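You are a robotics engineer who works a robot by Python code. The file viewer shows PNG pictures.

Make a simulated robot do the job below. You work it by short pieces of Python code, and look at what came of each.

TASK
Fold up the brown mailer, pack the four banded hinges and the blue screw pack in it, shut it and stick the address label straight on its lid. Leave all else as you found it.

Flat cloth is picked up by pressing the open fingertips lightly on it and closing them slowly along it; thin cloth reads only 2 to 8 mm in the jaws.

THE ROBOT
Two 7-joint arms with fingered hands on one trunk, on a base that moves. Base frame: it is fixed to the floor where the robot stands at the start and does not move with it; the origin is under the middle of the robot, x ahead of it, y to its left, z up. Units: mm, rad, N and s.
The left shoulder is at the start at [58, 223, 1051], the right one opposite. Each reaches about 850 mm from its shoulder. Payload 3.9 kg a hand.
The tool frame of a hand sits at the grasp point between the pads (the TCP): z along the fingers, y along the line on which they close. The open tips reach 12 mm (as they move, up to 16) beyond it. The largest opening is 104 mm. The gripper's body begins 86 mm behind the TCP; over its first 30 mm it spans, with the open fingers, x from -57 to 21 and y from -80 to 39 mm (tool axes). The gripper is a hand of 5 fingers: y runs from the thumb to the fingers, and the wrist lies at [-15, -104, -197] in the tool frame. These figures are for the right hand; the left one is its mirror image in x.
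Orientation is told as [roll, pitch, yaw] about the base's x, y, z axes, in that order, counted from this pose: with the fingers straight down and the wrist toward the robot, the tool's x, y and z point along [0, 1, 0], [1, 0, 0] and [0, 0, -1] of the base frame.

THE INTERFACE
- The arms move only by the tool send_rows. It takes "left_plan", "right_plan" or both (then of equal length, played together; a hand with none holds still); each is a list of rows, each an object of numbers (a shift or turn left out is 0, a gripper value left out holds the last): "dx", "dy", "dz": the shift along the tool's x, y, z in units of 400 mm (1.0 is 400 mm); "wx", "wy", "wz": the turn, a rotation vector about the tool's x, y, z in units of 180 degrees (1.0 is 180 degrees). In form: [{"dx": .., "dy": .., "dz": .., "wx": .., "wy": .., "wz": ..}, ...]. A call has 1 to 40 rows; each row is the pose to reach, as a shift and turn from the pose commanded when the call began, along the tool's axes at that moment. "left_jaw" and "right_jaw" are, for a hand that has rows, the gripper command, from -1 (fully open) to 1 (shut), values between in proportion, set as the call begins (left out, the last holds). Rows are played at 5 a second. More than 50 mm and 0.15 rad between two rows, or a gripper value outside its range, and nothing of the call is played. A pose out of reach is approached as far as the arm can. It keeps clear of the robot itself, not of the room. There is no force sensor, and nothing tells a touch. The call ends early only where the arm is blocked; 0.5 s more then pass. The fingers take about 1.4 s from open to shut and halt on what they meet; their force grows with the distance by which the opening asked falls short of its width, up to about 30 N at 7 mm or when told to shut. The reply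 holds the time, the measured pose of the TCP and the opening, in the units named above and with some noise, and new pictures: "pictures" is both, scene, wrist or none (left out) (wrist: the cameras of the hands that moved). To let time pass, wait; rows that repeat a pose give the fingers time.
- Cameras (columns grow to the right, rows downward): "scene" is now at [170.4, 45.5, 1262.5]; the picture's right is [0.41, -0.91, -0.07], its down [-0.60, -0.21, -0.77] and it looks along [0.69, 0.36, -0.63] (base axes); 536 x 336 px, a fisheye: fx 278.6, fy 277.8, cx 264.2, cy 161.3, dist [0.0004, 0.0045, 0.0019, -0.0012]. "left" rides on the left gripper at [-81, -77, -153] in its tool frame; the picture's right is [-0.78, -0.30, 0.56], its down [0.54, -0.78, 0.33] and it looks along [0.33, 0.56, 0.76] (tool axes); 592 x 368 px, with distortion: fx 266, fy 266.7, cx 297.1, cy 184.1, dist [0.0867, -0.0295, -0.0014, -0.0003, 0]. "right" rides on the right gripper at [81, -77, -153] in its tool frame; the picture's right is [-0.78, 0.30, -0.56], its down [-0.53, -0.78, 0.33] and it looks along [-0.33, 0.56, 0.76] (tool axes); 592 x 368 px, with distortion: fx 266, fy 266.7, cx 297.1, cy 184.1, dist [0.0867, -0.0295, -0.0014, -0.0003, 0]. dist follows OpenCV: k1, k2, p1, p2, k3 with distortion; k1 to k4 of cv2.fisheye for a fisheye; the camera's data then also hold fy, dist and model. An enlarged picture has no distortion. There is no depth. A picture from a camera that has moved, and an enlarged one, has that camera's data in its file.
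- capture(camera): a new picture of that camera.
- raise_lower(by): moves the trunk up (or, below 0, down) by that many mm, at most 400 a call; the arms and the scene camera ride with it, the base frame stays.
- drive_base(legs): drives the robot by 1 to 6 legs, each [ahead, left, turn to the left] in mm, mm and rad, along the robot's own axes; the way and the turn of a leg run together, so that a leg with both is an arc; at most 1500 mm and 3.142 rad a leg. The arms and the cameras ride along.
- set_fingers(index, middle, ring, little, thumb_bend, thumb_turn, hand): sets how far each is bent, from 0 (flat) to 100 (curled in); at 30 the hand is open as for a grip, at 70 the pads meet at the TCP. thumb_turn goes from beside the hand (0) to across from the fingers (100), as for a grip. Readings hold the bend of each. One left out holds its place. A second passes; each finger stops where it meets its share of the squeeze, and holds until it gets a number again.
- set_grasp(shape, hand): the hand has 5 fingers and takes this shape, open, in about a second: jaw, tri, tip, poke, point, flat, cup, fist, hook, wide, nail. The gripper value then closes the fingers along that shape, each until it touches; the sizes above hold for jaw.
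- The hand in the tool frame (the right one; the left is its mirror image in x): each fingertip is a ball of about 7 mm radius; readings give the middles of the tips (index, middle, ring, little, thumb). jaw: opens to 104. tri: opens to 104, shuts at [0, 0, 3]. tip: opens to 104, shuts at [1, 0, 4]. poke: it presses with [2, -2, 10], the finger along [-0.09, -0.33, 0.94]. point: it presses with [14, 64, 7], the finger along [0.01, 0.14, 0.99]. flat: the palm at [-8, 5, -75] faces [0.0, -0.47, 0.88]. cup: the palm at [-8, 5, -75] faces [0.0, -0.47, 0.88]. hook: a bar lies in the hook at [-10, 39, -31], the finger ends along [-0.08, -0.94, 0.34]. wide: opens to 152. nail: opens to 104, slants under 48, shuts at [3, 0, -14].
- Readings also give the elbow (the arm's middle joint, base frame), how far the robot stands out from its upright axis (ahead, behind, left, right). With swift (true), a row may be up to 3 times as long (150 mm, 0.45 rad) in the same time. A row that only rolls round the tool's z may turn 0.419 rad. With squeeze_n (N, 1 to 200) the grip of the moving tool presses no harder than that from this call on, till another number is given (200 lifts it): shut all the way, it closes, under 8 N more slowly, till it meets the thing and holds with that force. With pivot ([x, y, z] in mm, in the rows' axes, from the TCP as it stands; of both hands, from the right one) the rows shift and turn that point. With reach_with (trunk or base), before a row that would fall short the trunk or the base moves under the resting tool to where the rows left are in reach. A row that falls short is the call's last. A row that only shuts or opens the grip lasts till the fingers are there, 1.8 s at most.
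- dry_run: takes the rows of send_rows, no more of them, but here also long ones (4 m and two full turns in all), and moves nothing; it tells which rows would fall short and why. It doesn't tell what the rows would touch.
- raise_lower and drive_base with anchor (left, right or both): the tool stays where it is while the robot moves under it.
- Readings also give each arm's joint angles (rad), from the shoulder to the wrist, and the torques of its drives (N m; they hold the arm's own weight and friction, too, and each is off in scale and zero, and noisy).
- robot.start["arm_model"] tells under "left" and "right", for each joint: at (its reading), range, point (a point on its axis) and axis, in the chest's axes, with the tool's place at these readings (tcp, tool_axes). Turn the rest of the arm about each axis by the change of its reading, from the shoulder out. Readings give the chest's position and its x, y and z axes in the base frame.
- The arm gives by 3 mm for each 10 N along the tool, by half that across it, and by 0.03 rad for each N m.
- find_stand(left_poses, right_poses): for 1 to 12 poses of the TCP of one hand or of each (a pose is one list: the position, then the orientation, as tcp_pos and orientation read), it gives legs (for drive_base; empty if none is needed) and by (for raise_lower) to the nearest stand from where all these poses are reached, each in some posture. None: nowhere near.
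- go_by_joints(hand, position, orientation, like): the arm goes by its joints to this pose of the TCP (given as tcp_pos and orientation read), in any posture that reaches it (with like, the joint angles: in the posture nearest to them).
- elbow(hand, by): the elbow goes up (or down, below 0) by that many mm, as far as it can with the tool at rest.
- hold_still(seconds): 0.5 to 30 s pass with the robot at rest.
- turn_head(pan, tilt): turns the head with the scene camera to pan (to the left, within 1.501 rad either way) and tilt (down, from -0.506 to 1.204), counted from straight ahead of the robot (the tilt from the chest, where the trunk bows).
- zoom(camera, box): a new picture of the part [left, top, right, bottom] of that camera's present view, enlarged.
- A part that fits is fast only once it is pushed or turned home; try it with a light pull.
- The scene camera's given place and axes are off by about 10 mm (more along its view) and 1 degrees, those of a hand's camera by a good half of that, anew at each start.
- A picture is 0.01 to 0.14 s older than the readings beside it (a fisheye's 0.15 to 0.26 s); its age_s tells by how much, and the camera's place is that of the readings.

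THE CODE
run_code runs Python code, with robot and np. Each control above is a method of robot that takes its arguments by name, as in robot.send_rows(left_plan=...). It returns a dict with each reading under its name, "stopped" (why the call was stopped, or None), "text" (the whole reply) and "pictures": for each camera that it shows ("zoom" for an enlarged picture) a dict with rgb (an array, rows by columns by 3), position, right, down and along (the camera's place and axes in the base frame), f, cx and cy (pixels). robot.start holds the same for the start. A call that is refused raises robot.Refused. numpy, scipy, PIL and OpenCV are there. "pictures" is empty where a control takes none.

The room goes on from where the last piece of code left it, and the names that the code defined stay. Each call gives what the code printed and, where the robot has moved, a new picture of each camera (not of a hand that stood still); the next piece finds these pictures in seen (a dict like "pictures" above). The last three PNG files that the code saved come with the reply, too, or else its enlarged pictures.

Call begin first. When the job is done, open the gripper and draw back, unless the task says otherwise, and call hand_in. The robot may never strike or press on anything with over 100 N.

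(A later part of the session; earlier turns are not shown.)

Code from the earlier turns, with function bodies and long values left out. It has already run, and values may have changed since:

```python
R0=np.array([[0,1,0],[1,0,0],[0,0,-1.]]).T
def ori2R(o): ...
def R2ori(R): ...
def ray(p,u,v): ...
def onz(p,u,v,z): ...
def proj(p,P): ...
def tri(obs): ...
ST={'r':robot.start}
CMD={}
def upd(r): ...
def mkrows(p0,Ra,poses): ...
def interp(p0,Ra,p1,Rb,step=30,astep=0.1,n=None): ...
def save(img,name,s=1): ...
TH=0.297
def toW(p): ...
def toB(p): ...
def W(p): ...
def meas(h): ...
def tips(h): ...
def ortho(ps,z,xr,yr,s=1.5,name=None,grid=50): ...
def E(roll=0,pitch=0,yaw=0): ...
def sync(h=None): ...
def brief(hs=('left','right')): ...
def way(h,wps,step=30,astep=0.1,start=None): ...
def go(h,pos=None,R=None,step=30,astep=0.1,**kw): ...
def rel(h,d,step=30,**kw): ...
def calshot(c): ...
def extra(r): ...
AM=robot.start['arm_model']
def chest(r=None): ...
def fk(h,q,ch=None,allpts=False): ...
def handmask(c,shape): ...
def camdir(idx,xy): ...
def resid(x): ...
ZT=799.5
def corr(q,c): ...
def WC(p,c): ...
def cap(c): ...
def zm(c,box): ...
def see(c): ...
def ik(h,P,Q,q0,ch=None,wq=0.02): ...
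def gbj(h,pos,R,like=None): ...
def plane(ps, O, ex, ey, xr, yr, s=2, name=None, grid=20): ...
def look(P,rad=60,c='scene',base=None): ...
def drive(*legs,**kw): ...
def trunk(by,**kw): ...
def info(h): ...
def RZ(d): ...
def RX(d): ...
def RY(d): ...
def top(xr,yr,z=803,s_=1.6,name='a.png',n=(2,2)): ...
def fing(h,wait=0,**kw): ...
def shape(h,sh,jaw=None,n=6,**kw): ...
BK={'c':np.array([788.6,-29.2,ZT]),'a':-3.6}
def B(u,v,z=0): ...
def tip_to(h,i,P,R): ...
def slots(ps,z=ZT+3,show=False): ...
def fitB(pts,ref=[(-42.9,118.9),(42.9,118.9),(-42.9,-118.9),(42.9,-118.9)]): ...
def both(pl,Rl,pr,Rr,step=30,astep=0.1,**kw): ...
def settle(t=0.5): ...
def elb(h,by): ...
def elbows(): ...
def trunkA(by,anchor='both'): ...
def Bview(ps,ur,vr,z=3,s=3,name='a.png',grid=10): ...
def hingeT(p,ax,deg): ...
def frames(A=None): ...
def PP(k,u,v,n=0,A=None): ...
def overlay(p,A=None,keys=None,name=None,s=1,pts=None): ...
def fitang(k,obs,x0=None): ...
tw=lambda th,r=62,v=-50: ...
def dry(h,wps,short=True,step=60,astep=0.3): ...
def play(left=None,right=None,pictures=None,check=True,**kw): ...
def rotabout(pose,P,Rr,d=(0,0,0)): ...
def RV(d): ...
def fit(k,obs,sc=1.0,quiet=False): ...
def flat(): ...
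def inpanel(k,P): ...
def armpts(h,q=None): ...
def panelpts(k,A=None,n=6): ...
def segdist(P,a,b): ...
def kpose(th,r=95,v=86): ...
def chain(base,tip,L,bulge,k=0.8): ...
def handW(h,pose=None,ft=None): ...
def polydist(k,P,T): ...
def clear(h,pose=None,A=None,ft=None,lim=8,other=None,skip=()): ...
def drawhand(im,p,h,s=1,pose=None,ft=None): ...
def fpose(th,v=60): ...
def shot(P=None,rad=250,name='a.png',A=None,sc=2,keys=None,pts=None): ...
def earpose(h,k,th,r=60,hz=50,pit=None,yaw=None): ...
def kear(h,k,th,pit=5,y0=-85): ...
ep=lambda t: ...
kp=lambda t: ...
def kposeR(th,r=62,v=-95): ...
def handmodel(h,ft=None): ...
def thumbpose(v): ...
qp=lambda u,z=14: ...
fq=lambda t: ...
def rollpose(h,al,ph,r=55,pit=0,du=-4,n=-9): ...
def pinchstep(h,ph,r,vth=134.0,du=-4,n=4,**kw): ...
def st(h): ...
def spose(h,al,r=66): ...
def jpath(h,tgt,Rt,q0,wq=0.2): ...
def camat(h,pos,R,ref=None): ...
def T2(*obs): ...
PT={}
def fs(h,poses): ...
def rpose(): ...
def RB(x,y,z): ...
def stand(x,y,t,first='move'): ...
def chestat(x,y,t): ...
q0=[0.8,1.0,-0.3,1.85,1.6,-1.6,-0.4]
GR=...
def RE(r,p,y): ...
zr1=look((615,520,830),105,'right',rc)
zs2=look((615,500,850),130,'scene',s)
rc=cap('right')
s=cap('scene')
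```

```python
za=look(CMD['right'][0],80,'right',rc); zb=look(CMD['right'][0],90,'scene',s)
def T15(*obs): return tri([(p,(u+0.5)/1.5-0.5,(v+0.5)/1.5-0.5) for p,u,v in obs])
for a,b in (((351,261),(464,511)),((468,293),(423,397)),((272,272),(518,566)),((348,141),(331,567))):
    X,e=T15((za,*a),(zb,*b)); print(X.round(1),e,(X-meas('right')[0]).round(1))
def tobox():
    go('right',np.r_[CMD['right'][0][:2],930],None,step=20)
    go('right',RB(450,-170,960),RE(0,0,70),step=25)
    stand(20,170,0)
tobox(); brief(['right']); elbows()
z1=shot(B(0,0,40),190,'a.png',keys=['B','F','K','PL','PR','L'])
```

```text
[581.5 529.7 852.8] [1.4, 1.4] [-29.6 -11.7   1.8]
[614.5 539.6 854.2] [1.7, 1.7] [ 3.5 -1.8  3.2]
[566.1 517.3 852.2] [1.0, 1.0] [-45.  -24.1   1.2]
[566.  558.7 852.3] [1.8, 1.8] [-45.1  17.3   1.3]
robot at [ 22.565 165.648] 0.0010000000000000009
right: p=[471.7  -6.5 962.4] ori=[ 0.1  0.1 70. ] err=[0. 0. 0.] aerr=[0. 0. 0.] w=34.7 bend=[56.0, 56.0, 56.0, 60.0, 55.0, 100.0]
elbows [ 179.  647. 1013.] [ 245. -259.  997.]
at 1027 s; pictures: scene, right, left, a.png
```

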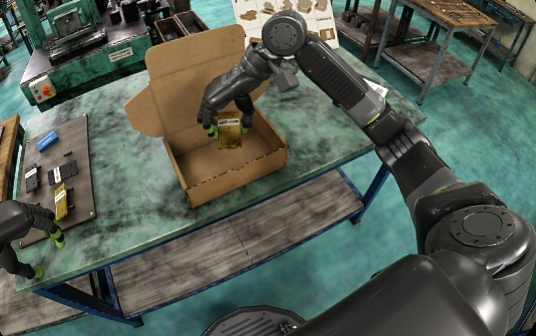

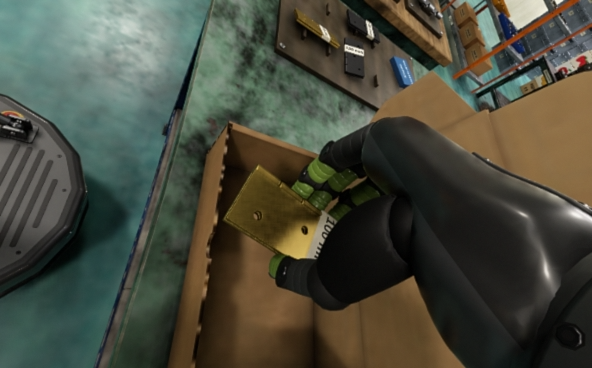

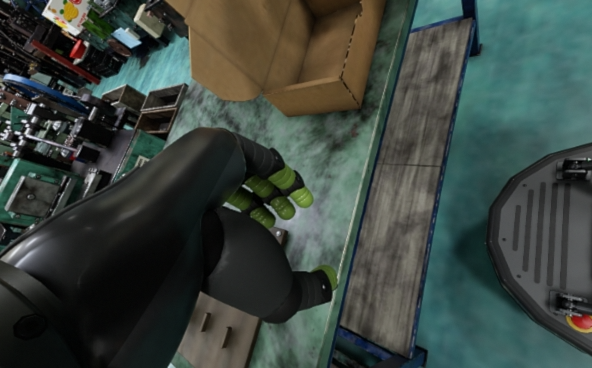

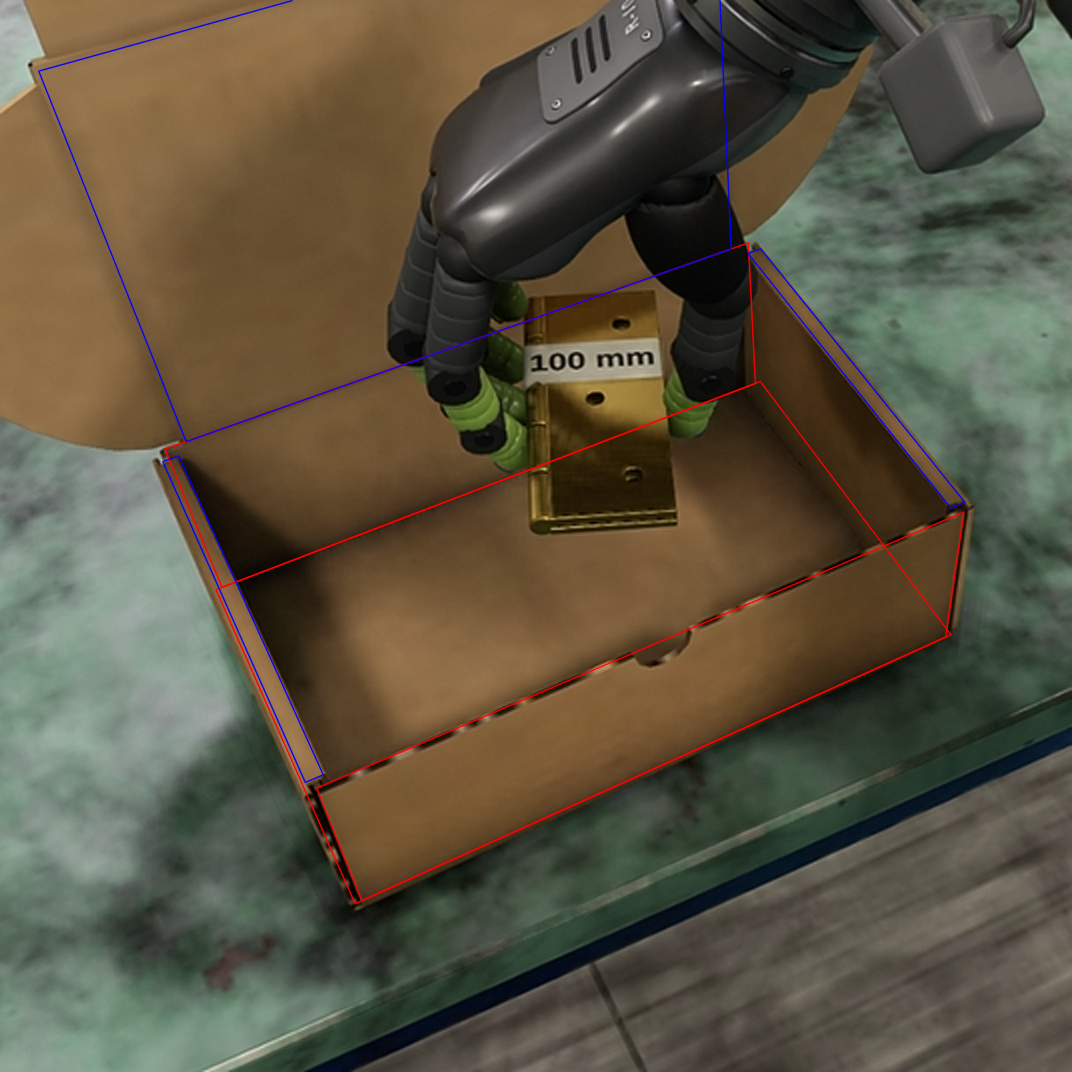

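```python
R90=E(0,0,90+BK['a'])
ftopen=np.array([[7.2,36,3.8],[-11,36,4],[-27.6,36,0],[-41.7,38,-11.6],[0.3,-36,3.2]])
for v in (64,60,56,0,-56,-60,-64): print(v,clear('right',(B(-2,v,15),R90),ft=ftopen,skip=('B',),lim=10), dry('right',[(B(-2,v,130),R90),(B(-2,v,15),R90)])[:60])
```

```text
64 [('KL', 'index1', 9), ('KL', 'index2', 9), ('KL', 'index3', 10), ('KL', 'little1', 4), ('KL', 'little2', 3), ('KL', 'little3', 3), ('KL', 'middle1', -8), ('KL', 'middle2', -8), ('KL', 'middle3', -1), ('KL', 'ring1', -6), ('KL', 'ring2', -6), ('KL', 'ring3', 0), ('FL', 'index1', 0), ('FL', 'index2', 0), ('FL', 'index3', 4), ('FL', 'middle1', 4), ('FL', 'middle2', 4), ('FL', 'middle3', 7), ('SL', 'index1', 3), ('SL', 'index2', 3), ('SL', 'index3', 6), ('SL', 'little1', 7), ('SL', 'little2', 6), ('SL', 'little3', 6), ('SL', 'middle1', -4), ('SL', 'middle2', -4), ('SL', 'middle3', 3), ('SL', 'ring1', -2), ('SL', 'ring2', -2), ('SL', 'ring3', 3), ('PL', 'index1', 7), ('PL', 'little1', 7), ('PL', 'little2', 7), ('PL', 'middle1', 3), ('PL', 'ring1', 4), ('IL', 'index1', -3), ('IL', 'index2', -3), ('IL', 'index3', 0), ('IL', 'little1', 1), ('IL', 'little2', 0), ('IL', 'little3', 0), ('IL', 'middle1', -10), ('IL', 'middle2', -10), ('IL', 'middle3', -3), ('IL', 'ring1', -8), ('IL', 'ring2', -8), ('IL', 'ring3', -3), ('table', 'middle3', 4)] [4] every row is in reach
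60 [('KL', 'little1', 8), ('KL', 'little2', 7), ('KL', 'little3', 7), ('KL', 'middle1', -4), ('KL', 'middle2', -4), ('KL', 'middle3', 3), ('KL', 'ring1', -2), ('KL', 'ring2', -2), ('KL', 'ring3', 4), ('FL', 'index1', 4), ('FL', 'index2', 4), ('FL', 'index3', 8), ('FL', 'middle1', 6), ('FL', 'middle2', 6), ('FL', 'middle3', 10), ('SL', 'index1', 7), ('SL', 'index2', 7), ('SL', 'middle1', 0), ('SL', 'middle2', 0), ('SL', 'middle3', 7), ('SL', 'ring1', 2), ('SL', 'ring2', 2), ('SL', 'ring3', 7), ('PL', 'middle1', 6), ('PL', 'ring1', 8), ('IL', 'index1', 1), ('IL', 'index2', 1), ('IL', 'index3', 4), ('IL', 'little1', 5), ('IL', 'little2', 4), ('IL', 'little3', 4), ('IL', 'middle1', -6), ('IL', 'middle2', -6), ('IL', 'middle3', 1), ('IL', 'ring1', -4), ('IL', 'ring2', -4), ('IL', 'ring3', 1), ('table', 'middle3', 4)] [4] every row is in reach
56 [('KL', 'middle1', 0), ('KL', 'middle2', 0), ('KL', 'middle3', 7), ('KL', 'ring1', 2), ('KL', 'ring2', 2), ('KL', 'ring3', 8), ('FL', 'index1', 8), ('FL', 'index2', 8), ('FL', 'middle1', 8), ('FL', 'middle2', 8), ('SL', 'middle1', 4), ('SL', 'middle2', 4), ('SL', 'ring1', 6), ('SL', 'ring2', 6), ('PL', 'middle1', 10), ('IL', 'index1', 5), ('IL', 'index2', 5), ('IL', 'index3', 8), ('IL', 'little1', 9), ('IL', 'little2', 8), ('IL', 'little3', 8), ('IL', 'middle1', -2), ('IL', 'middle2', -2), ('IL', 'middle3', 5), ('IL', 'ring1', 0), ('IL', 'ring2', 0), ('IL', 'ring3', 5), ('table', 'middle3', 4)] [4] every row is in reach
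0 [('table', 'middle3', 4)] [4] every row is in reach
-56 [('FR', 'thumb1', 8), ('FR', 'thumb2', 10), ('PR', 'thumb1', 9), ('IR', 'thumb1', 5), ('IR', 'thumb2', 7), ('IR', 'thumb3', 9), ('table', 'middle3', 4)] [4] every row is in reach
-60 [('KR', 'thumb1', 9), ('FR', 'thumb1', 4), ('FR', 'thumb2', 6), ('FR', 'thumb3', 7), ('SR', 'thumb1', 7), ('SR', 'thumb2', 9), ('PR', 'thumb1', 5), ('IR', 'thumb1', 1), ('IR', 'thumb2', 3), ('IR', 'thumb3', 5), ('table', 'middle3', 4)] [4] every row is in reach
-64 [('KR', 'thumb1', 6), ('KR', 'thumb2', 7), ('KR', 'thumb3', 7), ('FR', 'thumb1', 0), ('FR', 'thumb2', 2), ('FR', 'thumb3', 4), ('SR', 'thumb1', 3), ('SR', 'thumb2', 5), ('SR', 'thumb3', 7), ('PR', 'thumb1', 1), ('PR', 'thumb2', 8), ('IR', 'thumb1', -3), ('IR', 'thumb2', -1), ('IR', 'thumb3', 1), ('table', 'middle3', 4)] [4] every row is in reach
at 1027 s; pictures: scene
```

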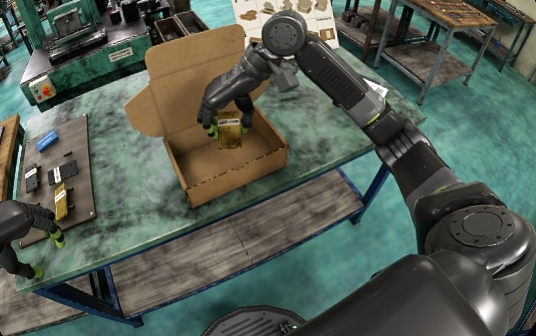

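```python
def place(v,z,u=-2,jaw=0.02,R_=None):
    R_=R90 if R_ is None else R_
    go('right',B(u,v,135),R_,step=25); settle(0.3)
    go('right',B(u,v,z+15),R_,step=20); settle(0.3)
    go('right',B(u,v,z),R_,step=5); settle(0.5); st('right')
    go('right',None,None,right_jaw=jaw); settle(1.0); st('right')
    go('right',B(u,v,135),R_,step=20); settle(0.3)
place(49,15.0)
go('right',RB(430,-250,980),RE(0,0,70)); settle(0.5)
z1=shot(B(0,0,30),160,'a.png',keys=['B','F'])
```

```text
Traceback (most recent call last):
  File "code141", line 8, in <module>
    place(49,15.0)
    ~~~~~^^^^^^^^^
  File "code141", line 3, in place
    go('right',B(u,v,135),R_,step=25); settle(0.3)
                                       ~~~~~~^^^^^
  File "code28", line 7, in settle
    def settle(t=0.5): return upd(robot.hold_still(seconds=t))
                                  ~~~~~~~~~~~~~~~~^^^^^^^^^^^
Refused: 0.3 is not a number from 0.5 to 30
at 1029 s; pictures: scene, right
```

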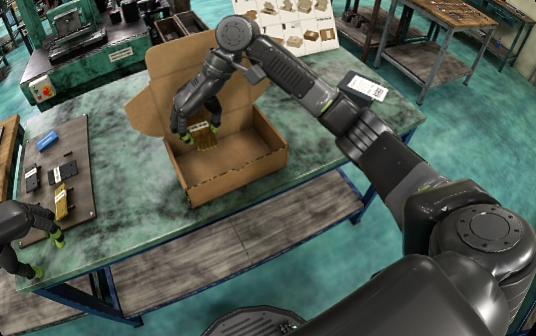

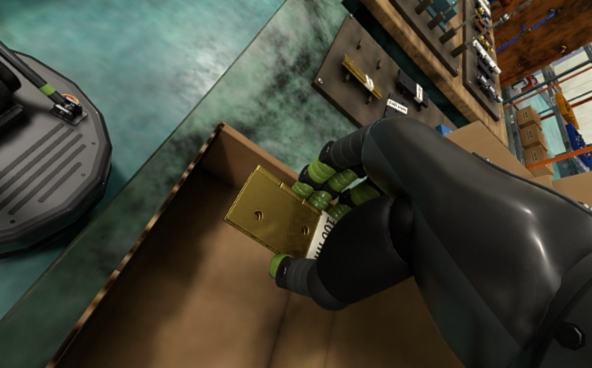

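```python
def settle(t=0.5): return upd(robot.hold_still(seconds=max(t,0.5)))
place(49,15.0)
go('right',RB(430,-250,980),RE(0,0,70)); settle(0.5)
z1=shot(B(0,0,30),160,'a.png',keys=['B','F'])
```

```text
25.2 [[56.1, 12.8], [62.1, 12.7], [67.2, 13.4], [46.2, 18.6]] err [ 1.  -2.9 -0.2] other [ 0.2  0.4 -0.2]
50.7 [[79.7, 10.3], [81.8, 11.2], [81.5, 14.4], [14.9, 12.1]] err [-0.2 -0.2  1.1] other [-0.4  0.5  0.1]
at 1041 s; pictures: scene, right, a.png
```

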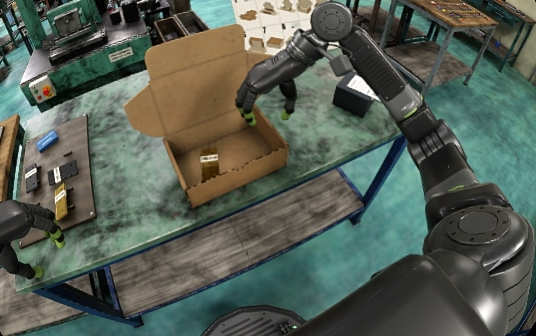

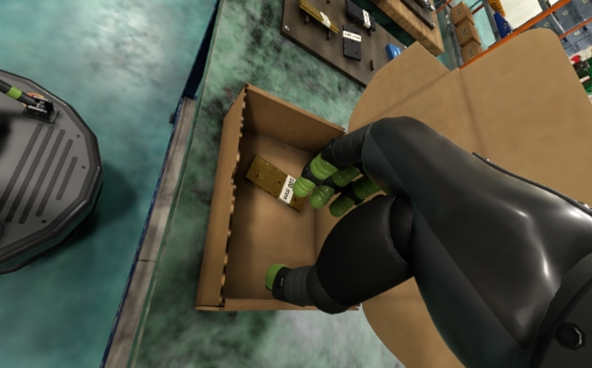

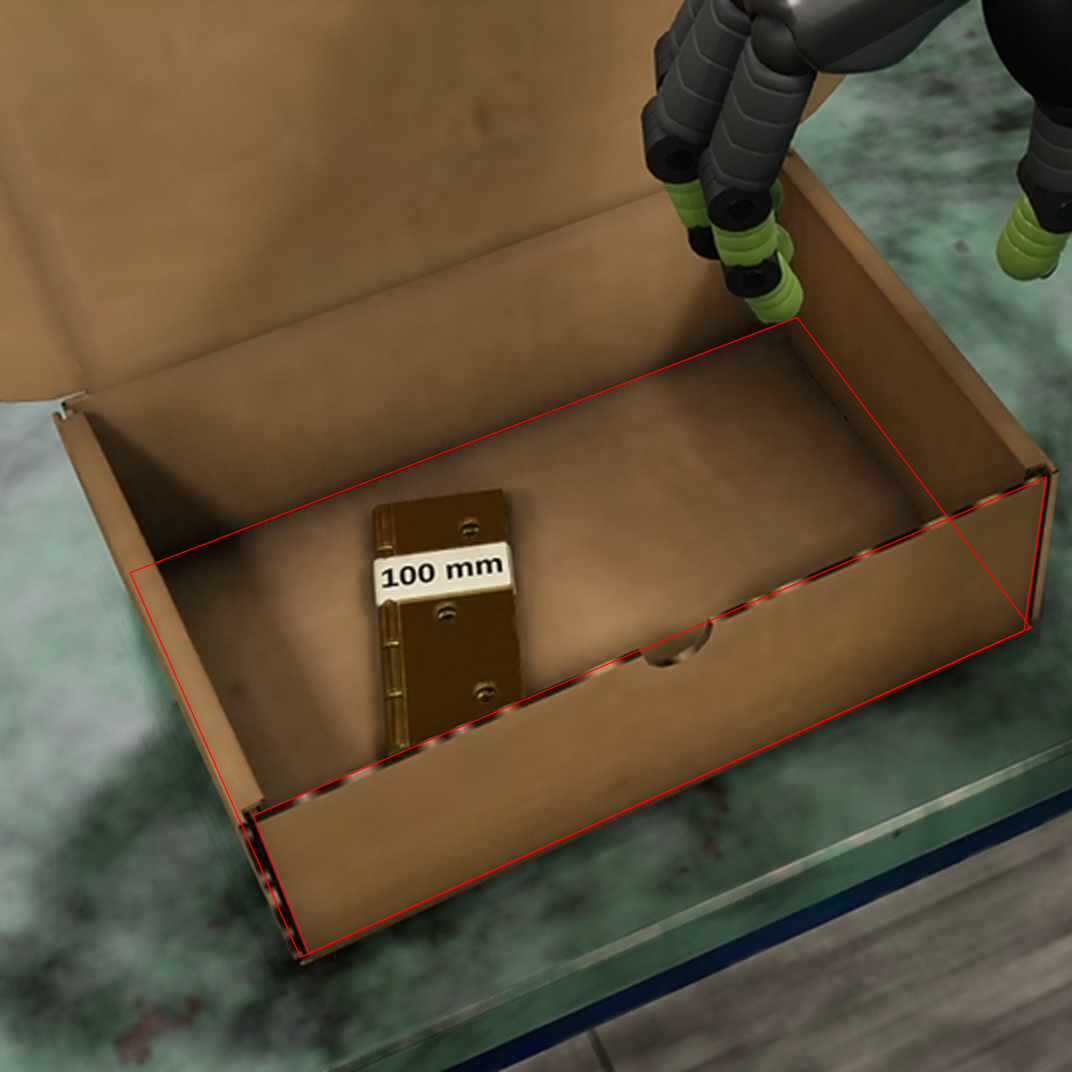

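```python
def totray():
    go('right',RB(430,-190,980),RE(0,0,70))
    stand(75,500,0.5)
for uv in ((502,489),(382,506),(447,613),(486,692)): print(inpanel('B',onz(z1,uv[0]/2,uv[1]/2,ZT+10)).round(1))
totray()
RBq=RX(-8)@E(0,0,90)
print(RBq@np.array([0,1,0]))
go('right',(598,441,890),RBq,right_jaw=-0.25); settle(1.0); brief(['right']); elbows()
rc=cap('right'); s=cap('scene')
za=look((602,440,825),80,'right',rc); zb=look((602,440,830),90,'scene',s)
overlay(za,keys=['B'],name='a.png',s=1.5,pts=list(PT['Bq'])); overlay(zb,keys=['B'],name='b.png',s=1.5,pts=list(PT['Bq']));
```

```text
[48.3  4.7  8.5]
[60.5 42.8  8.5]
[ 8.4 41.   8.5]
[-26.3  42.2   8.5]
robot at [ 74.926 500.066] 0.5030000000000001
[ 0.     0.99  -0.139]
right: p=[598.3 442.5 887.7] ori=[-0.2  8.  90.2] err=[ 0.3  1.5 -2.3] aerr=[ 0.  -0.2  0.3] w=66.7 bend=[45.0, 45.0, 45.0, 45.0, 44.0, 99.0]
elbows [ -23. 1004. 1010.] [ 432.  139. 1008.]
at 1048 s; pictures: scene, right, left, a.png, b.png
```

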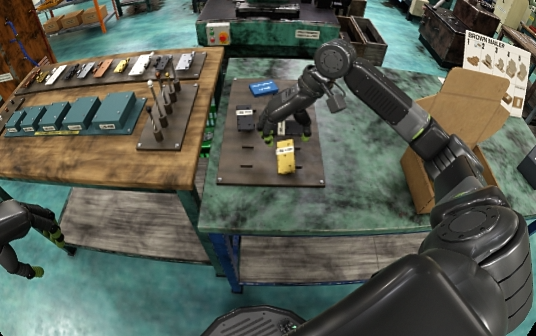

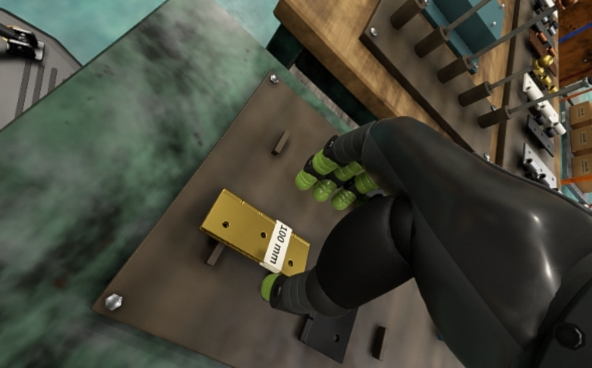

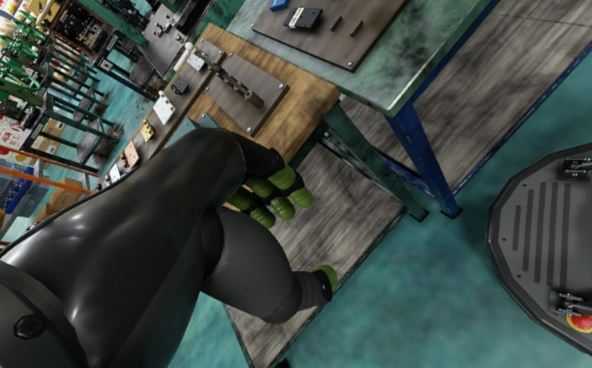

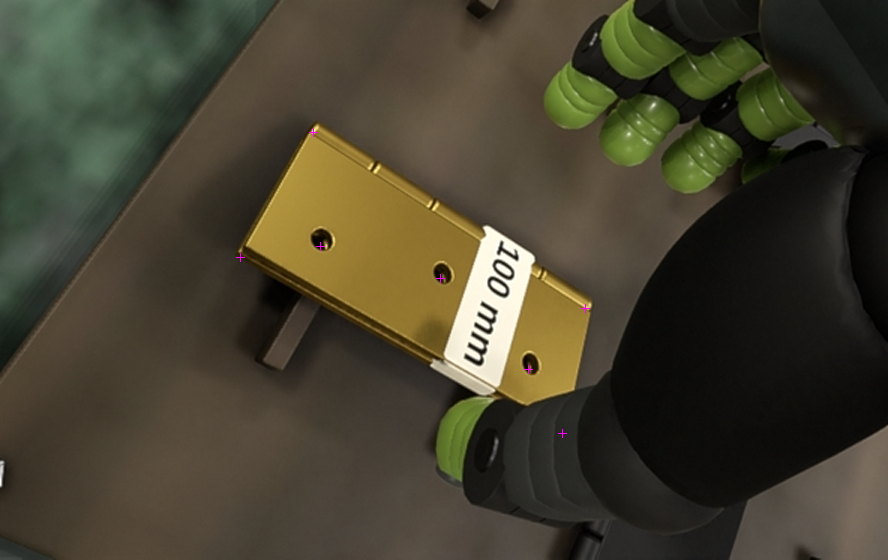

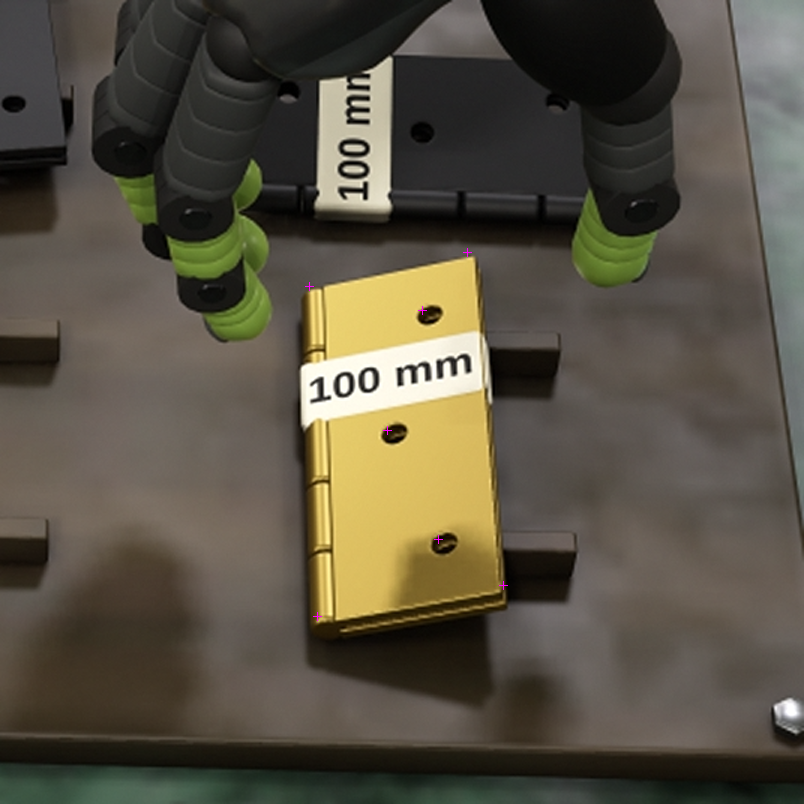

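```python
RBq=RX(-5)@E(0,0,90)
go('right',(598,440,840),RBq,right_jaw=-0.15); settle(0.8)
for z in (830,826,824,822,820):
    go('right',(598,440,z),RBq); settle(0.5); e=meas('right')[0]-CMD['right'][0]
    print(z,e.round(1),tips('right')[[0,1,4]][:,1:].round(1).tolist(),ST['r']['right_joint torques'][:4])
    if z==830: e0=e
    if e[2]-e0[2]>1.3: break
```

```text
830 [-1.3  0.1  1. ] [[477.0, 823.8], [477.0, 824.3], [402.4, 830.9]] [10.66, 7.93, 6.31, 3.53]
826 [-1.2  1.6  1.1] [[478.5, 820.1], [478.8, 819.4], [403.5, 826.9]] [8.64, 8.1, 5.28, 3.19]
824 [-1.2  1.9  2.8] [[478.8, 819.8], [479.1, 819.1], [403.8, 826.5]] [7.87, 7.71, 4.74, 2.4]
at 1053 s; pictures: scene, right
```

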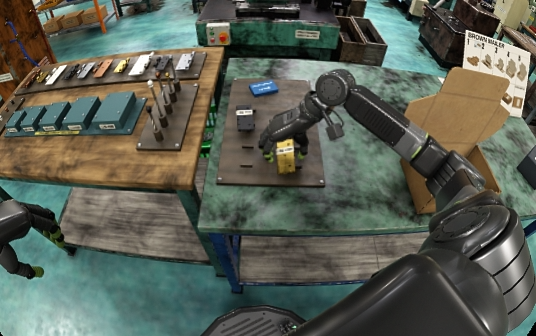

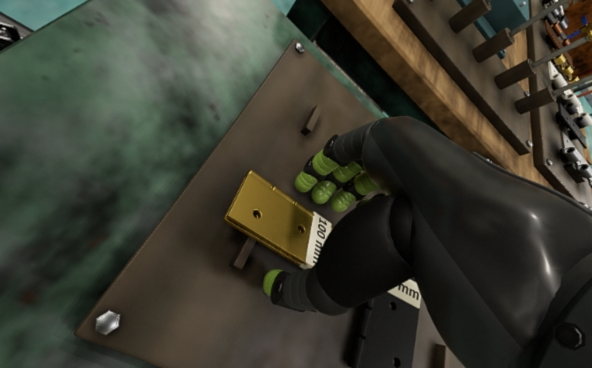

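```python
go('right',(599,439,824.7),RBq); settle(0.5)
go('right',None,None,right_jaw=1,squeeze_n=14); settle(1.2); brief(['right']); print(tips('right').round(1))
rel('right',[0,0,14],step=5); settle(0.5); brief(['right']);print(tips('right').round(1))
rc=cap('right'); s=cap('scene')
za=look(CMD['right'][0],80,'right',rc); zb=look(CMD['right'][0],90,'scene',s)
save(za['rgb'],'a.png',1.5); save(zb['rgb'],'b.png',1.5)
```

```text
right: p=[598.5 440.7 825.9] ori=[ 0.   5.  90.4] err=[-0.5  1.7  1.2] aerr=[0.  0.  0.4] w=15.6 bend=[70.0, 67.0, 65.0, 67.0, 65.0, 100.0]
[[592.9 450.2 823.7]
 [609.7 451.7 821.8]
 [625.5 456.4 825.4]
 [641.1 456.1 837.9]
 [598.5 432.6 826.2]]
right: p=[598.6 440.5 838.7] ori=[ 0.   5.  90.3] err=[-0.4  1.5  0. ] aerr=[0.  0.  0.3] w=13.1 bend=[69.0, 69.0, 67.0, 67.0, 66.0, 100.0]
[[594.7 450.2 834.8]
 [609.  450.2 835.8]
 [626.4 450.7 838.1]
 [641.2 455.7 850.7]
 [598.7 432.4 839. ]]
at 1059 s; pictures: scene, right, a.png, b.png
```

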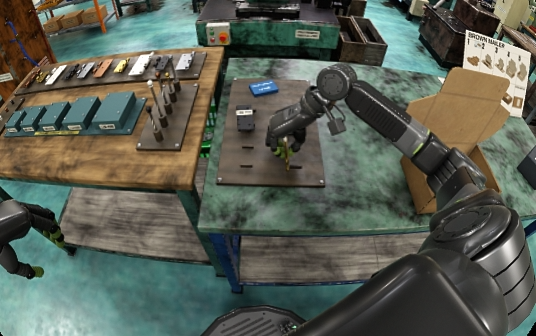

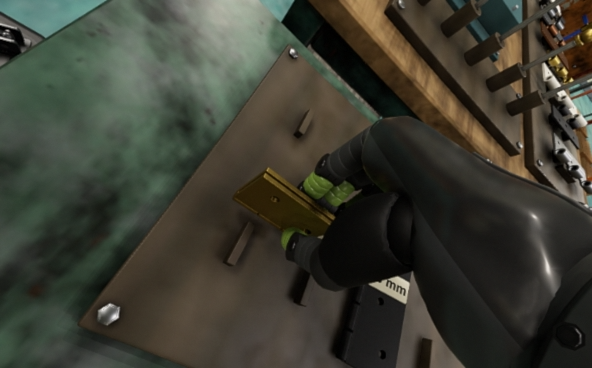

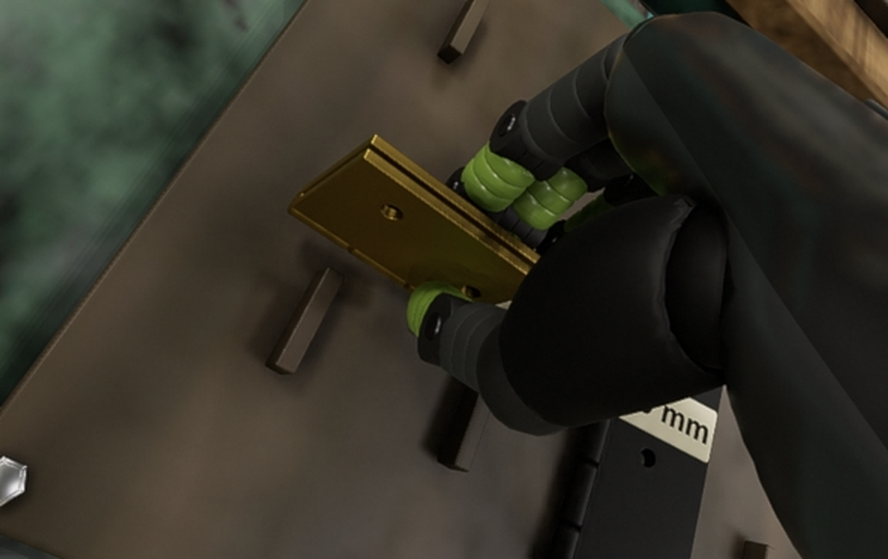

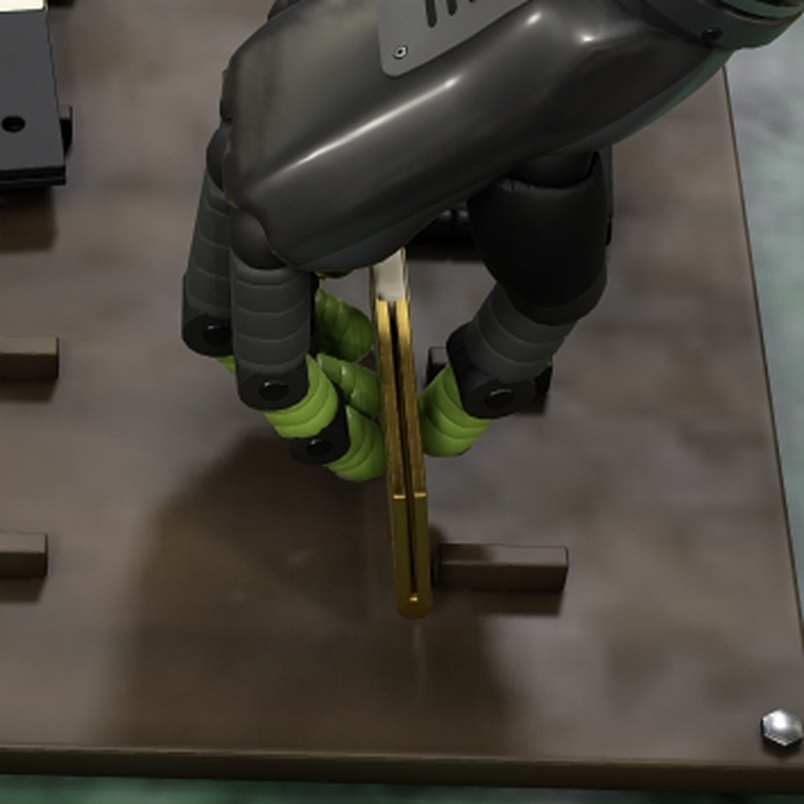

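```python
go('right',None,None,right_jaw=1,squeeze_n=25); settle(0.6)
for a,b in (((292,208),(413,612)),((376,137),(400,494)),((368,152),(424,494))):
    X,e=T15((za,*a),(zb,*b)); print(X.round(1),e,(X-meas('right')[0]).round(1))
tobox(); brief(['right'])
go('right',B(0,-25,135),RX(12)@R90); settle(0.5); brief(['right']); print((RX(12)@R90)@np.array([0,0,-1]))
ft=np.array(ST['r']['right_fingertips'])
print(clear('right',(B(0,-25,18),RX(12)@R90),skip=('B',),lim=10)); print(clear('right',(B(0,-50,18),R90),ft=ftopen,skip=('B',),lim=10))
rc=cap('right'); s=cap('scene')
za=look(CMD['right'][0],80,'right',rc); zb=look(CMD['right'][0],90,'scene',s)
save(za['rgb'],'a.png',1.5); save(zb['rgb'],'b.png',1.5)
```

```text
[553.3 438.8 824.3] [1.3, 1.3] [-45.3  -1.8 -14.3]
[552.8 445.5 869.2] [2.0, 2.0] [-45.8   4.9  30.6]
[552.4 440.6 870. ] [2.3, 2.3] [-46.2  -0.   31.4]
robot at [ 22.534 166.913] 0.0020000000000000018
right: p=[472.   -2.3 959.7] ori=[ 0.2  0.1 70.3] err=[0. 0. 0.] aerr=[0. 0. 0.] w=6.9 bend=[69.0, 71.0, 71.0, 70.0, 68.0, 100.0]
right: p=[519.4 -34.4 934.2] ori=[  0.1 -11.9  90. ] err=[-0.6  0.6 -0.3] aerr=[-0.1  0.1  0. ] w=6.9 bend=[70.0, 71.0, 71.0, 70.0, 68.0, 100.0]
[ 0.    -0.208  0.978]
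[('table', 'thumb3', 6)]
[('table', 'middle3', 7)]
at 1070 s; pictures: scene, right, left, a.png, b.png
```

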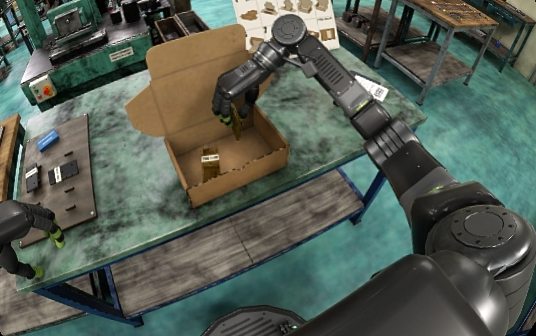

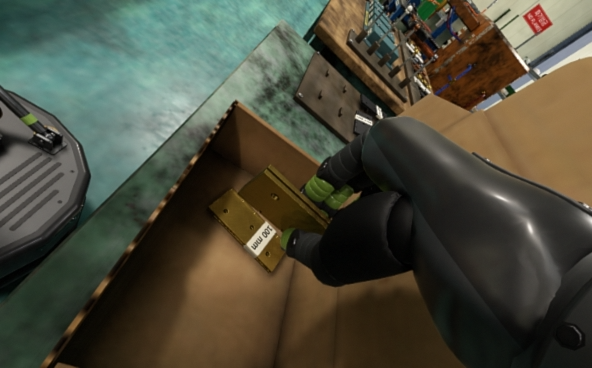

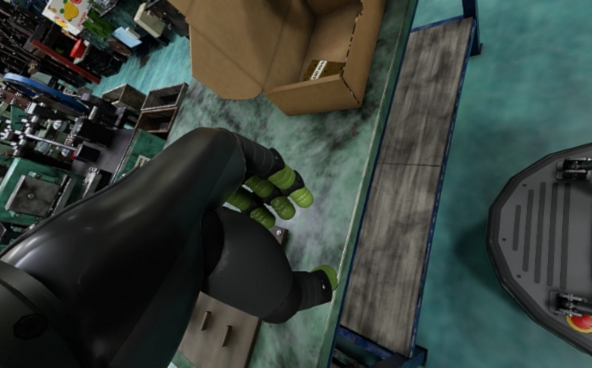

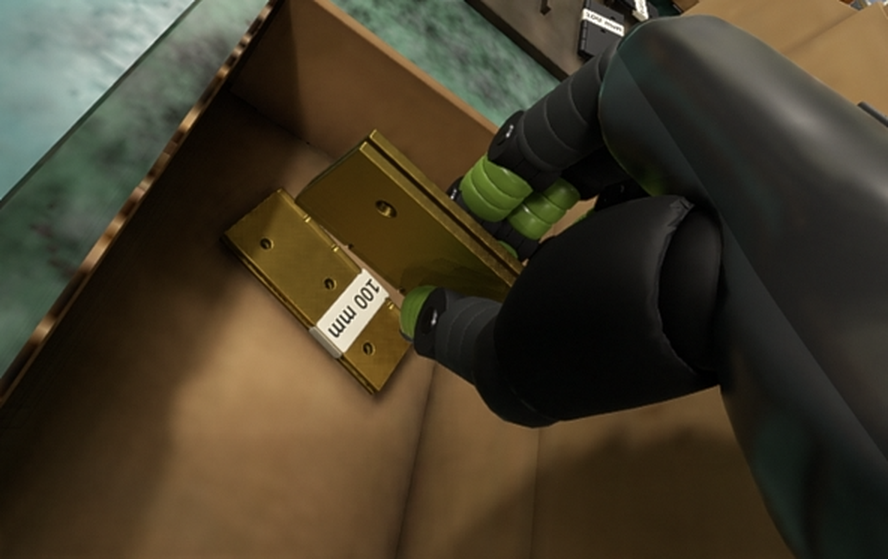

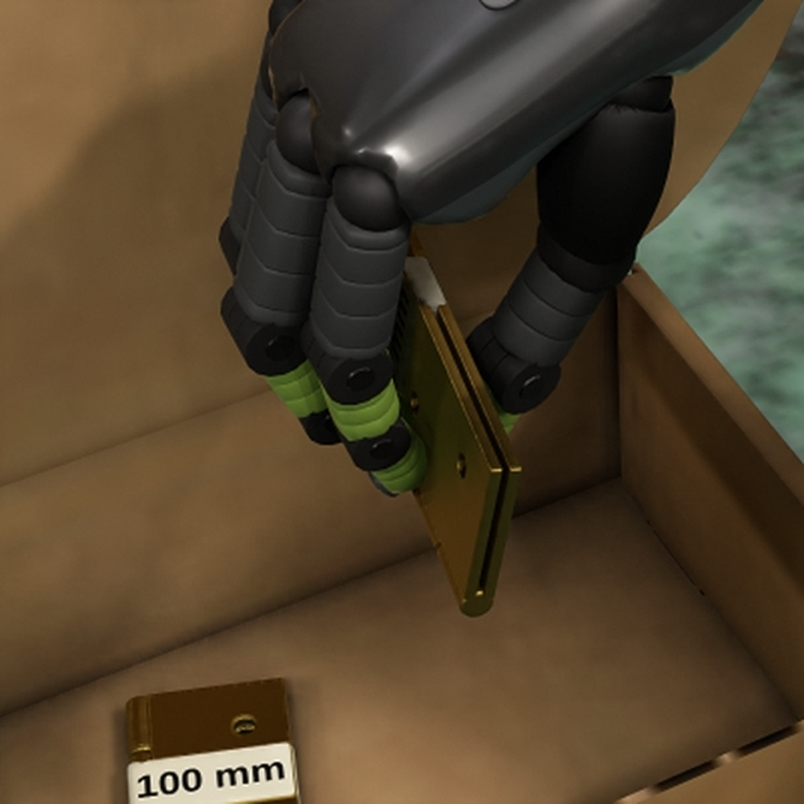

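```python
Rt=RX(12)@R90
go('right',B(0,-33,40),Rt,step=20); settle(0.5)
for z in (28,24,22,20,18):
    go('right',B(0,-33,z),Rt); settle(0.5); e=meas('right')[0]-CMD['right'][0]; print(z,e.round(1),ST['r']['right_width'])
    if z==28: e0=e
    if e[2]-e0[2]>1.2: break
z0=z+1
go('right',B(0,-40,z0-2),RX(8)@R90,right_jaw=0.55); settle(0.7); st('right')
go('right',B(0,-47,z0-3),RX(3)@R90,right_jaw=0.2); settle(0.7); st('right')
go('right',B(0,-50,z0-3),R90,right_jaw=-0.1); settle(0.7); st('right')
rc=cap('right'); save(look(CMD['right'][0],80,'right',rc)['rgb'],'a.png',1.5)
```

```text
28 [1.  0.5 0.2] 6.9
24 [ 0.5 -0.6  0.9] 6.9
22 [-0.  -1.1  1.7] 6.9
24.1 [[-22.7, 19.2], [-21.6, 19.3], [-21.0, 23.9], [-60.2, 15.0]] err [ 0.2 -0.6  0.8] other [-0.  -0.1  0. ]
42.4 [[-20.9, 17.8], [-20.6, 16.7], [-20.4, 21.4], [-78.7, 14.7]] err [-0.5 -1.1  1.7] other [-0.  -0.1  0. ]
56.6 [[-15.5, 17.0], [-15.1, 17.4], [-14.4, 20.6], [-87.3, 18.0]] err [ 0.3 -1.1  2.6] other [0. 0. 0.]
at 1080 s; pictures: scene, right, a.png
```

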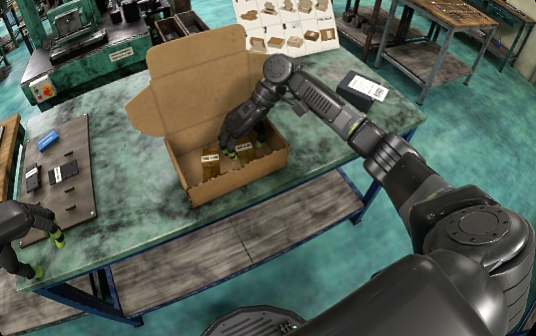

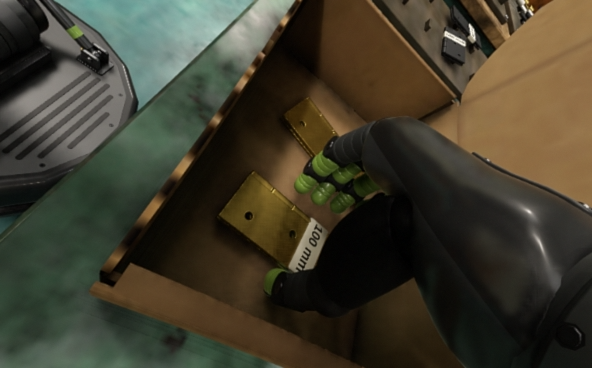

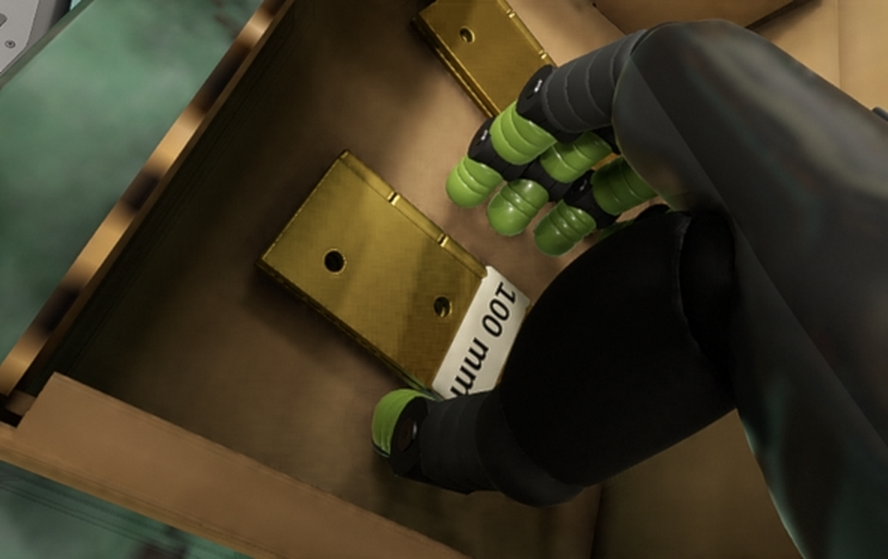

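```python
go('right',B(0,-54,20),R90); settle(0.5)
go('right',B(0,-54,50),R90,step=8); go('right',B(0,-48,135),R90,step=20)
go('right',RB(430,-250,980),RE(0,0,70)); settle(0.5)
z1=shot(B(0,0,30),160,'a.png',keys=['B','F'])
```

```text
at 1085 s; pictures: scene, right, a.png
```

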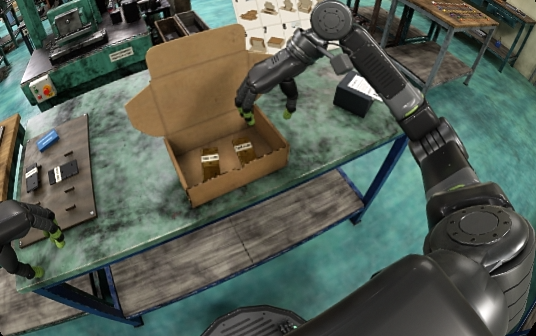

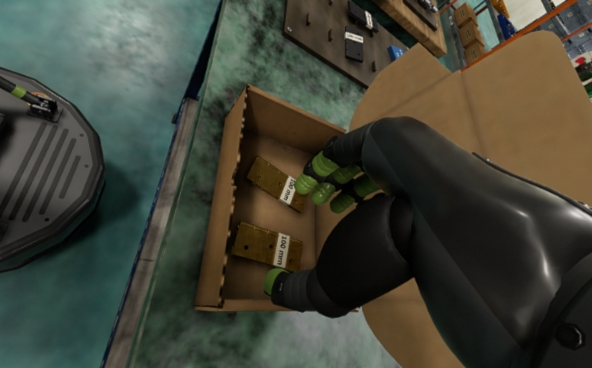

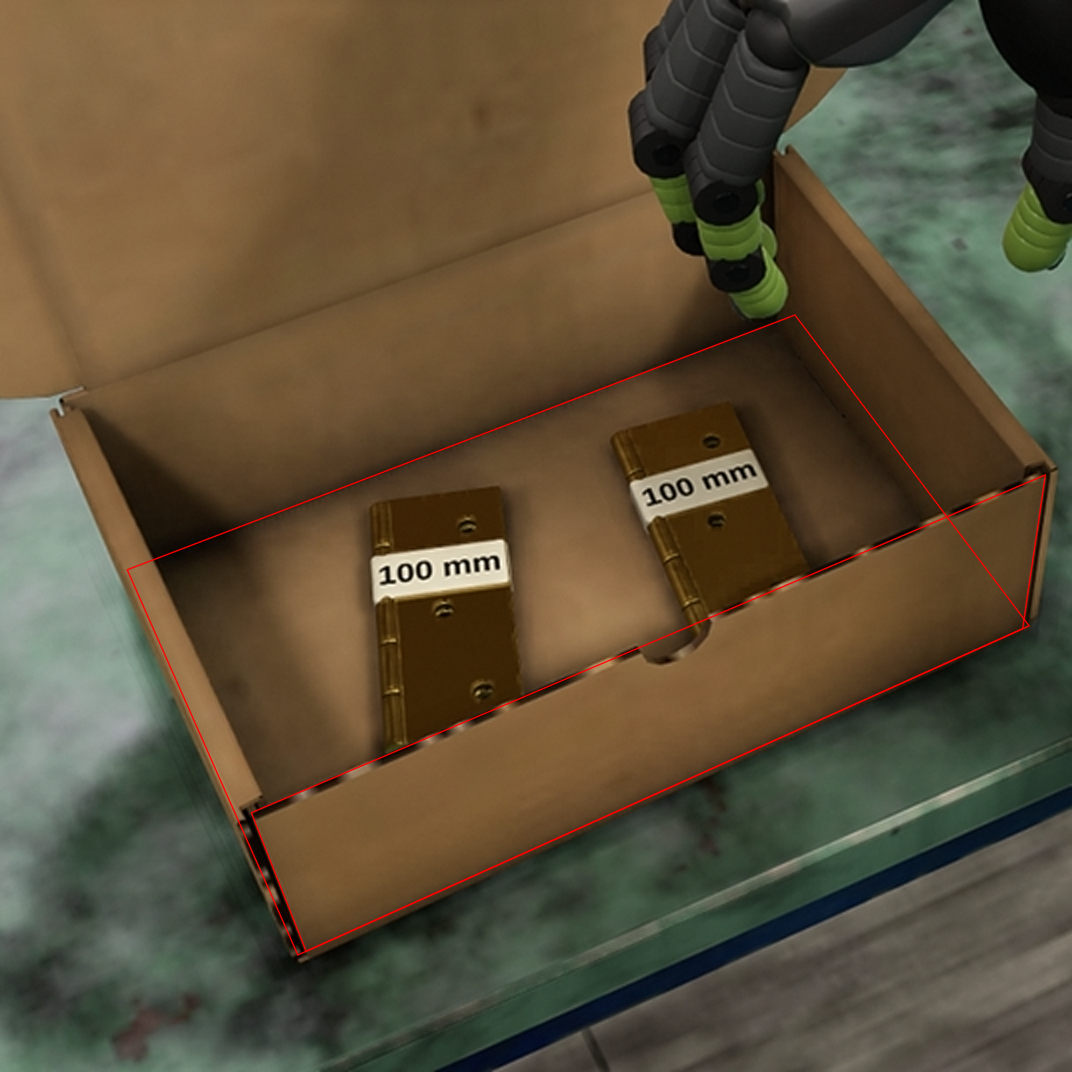

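```python
totray()
RC=RZ(6)@RX(2)@E(0,0,90)
go('right',(600,530,930),E(0,0,96)); go('right',(732,545.5,885),RC,right_jaw=-0.2); settle(1.0); brief(['right']); elbows()
rc=cap('right'); s=cap('scene')
za=look((736,546,825),80,'right',rc); zb=look((736,546,835),90,'scene',s)
overlay(za,keys=['B'],name='a.png',s=1.5,pts=list(PT['C'])); overlay(zb,keys=['B'],name='b.png',s=1.5,pts=list(PT['C']));
```

```text
robot at [ 72.467 502.283] 0.5010000000000001
right: p=[732.5 545.5 885.2] ori=[-0.1 -1.8 96.2] err=[0.5 0.  0.2] aerr=[-0.2 -0.1  0.2] w=61.1 bend=[46.0, 46.0, 46.0, 46.0, 47.0, 100.0]
elbows [ -19. 1004. 1010.] [ 498.  291. 1025.]
at 1093 s; pictures: scene, right, left, a.png, b.png
```

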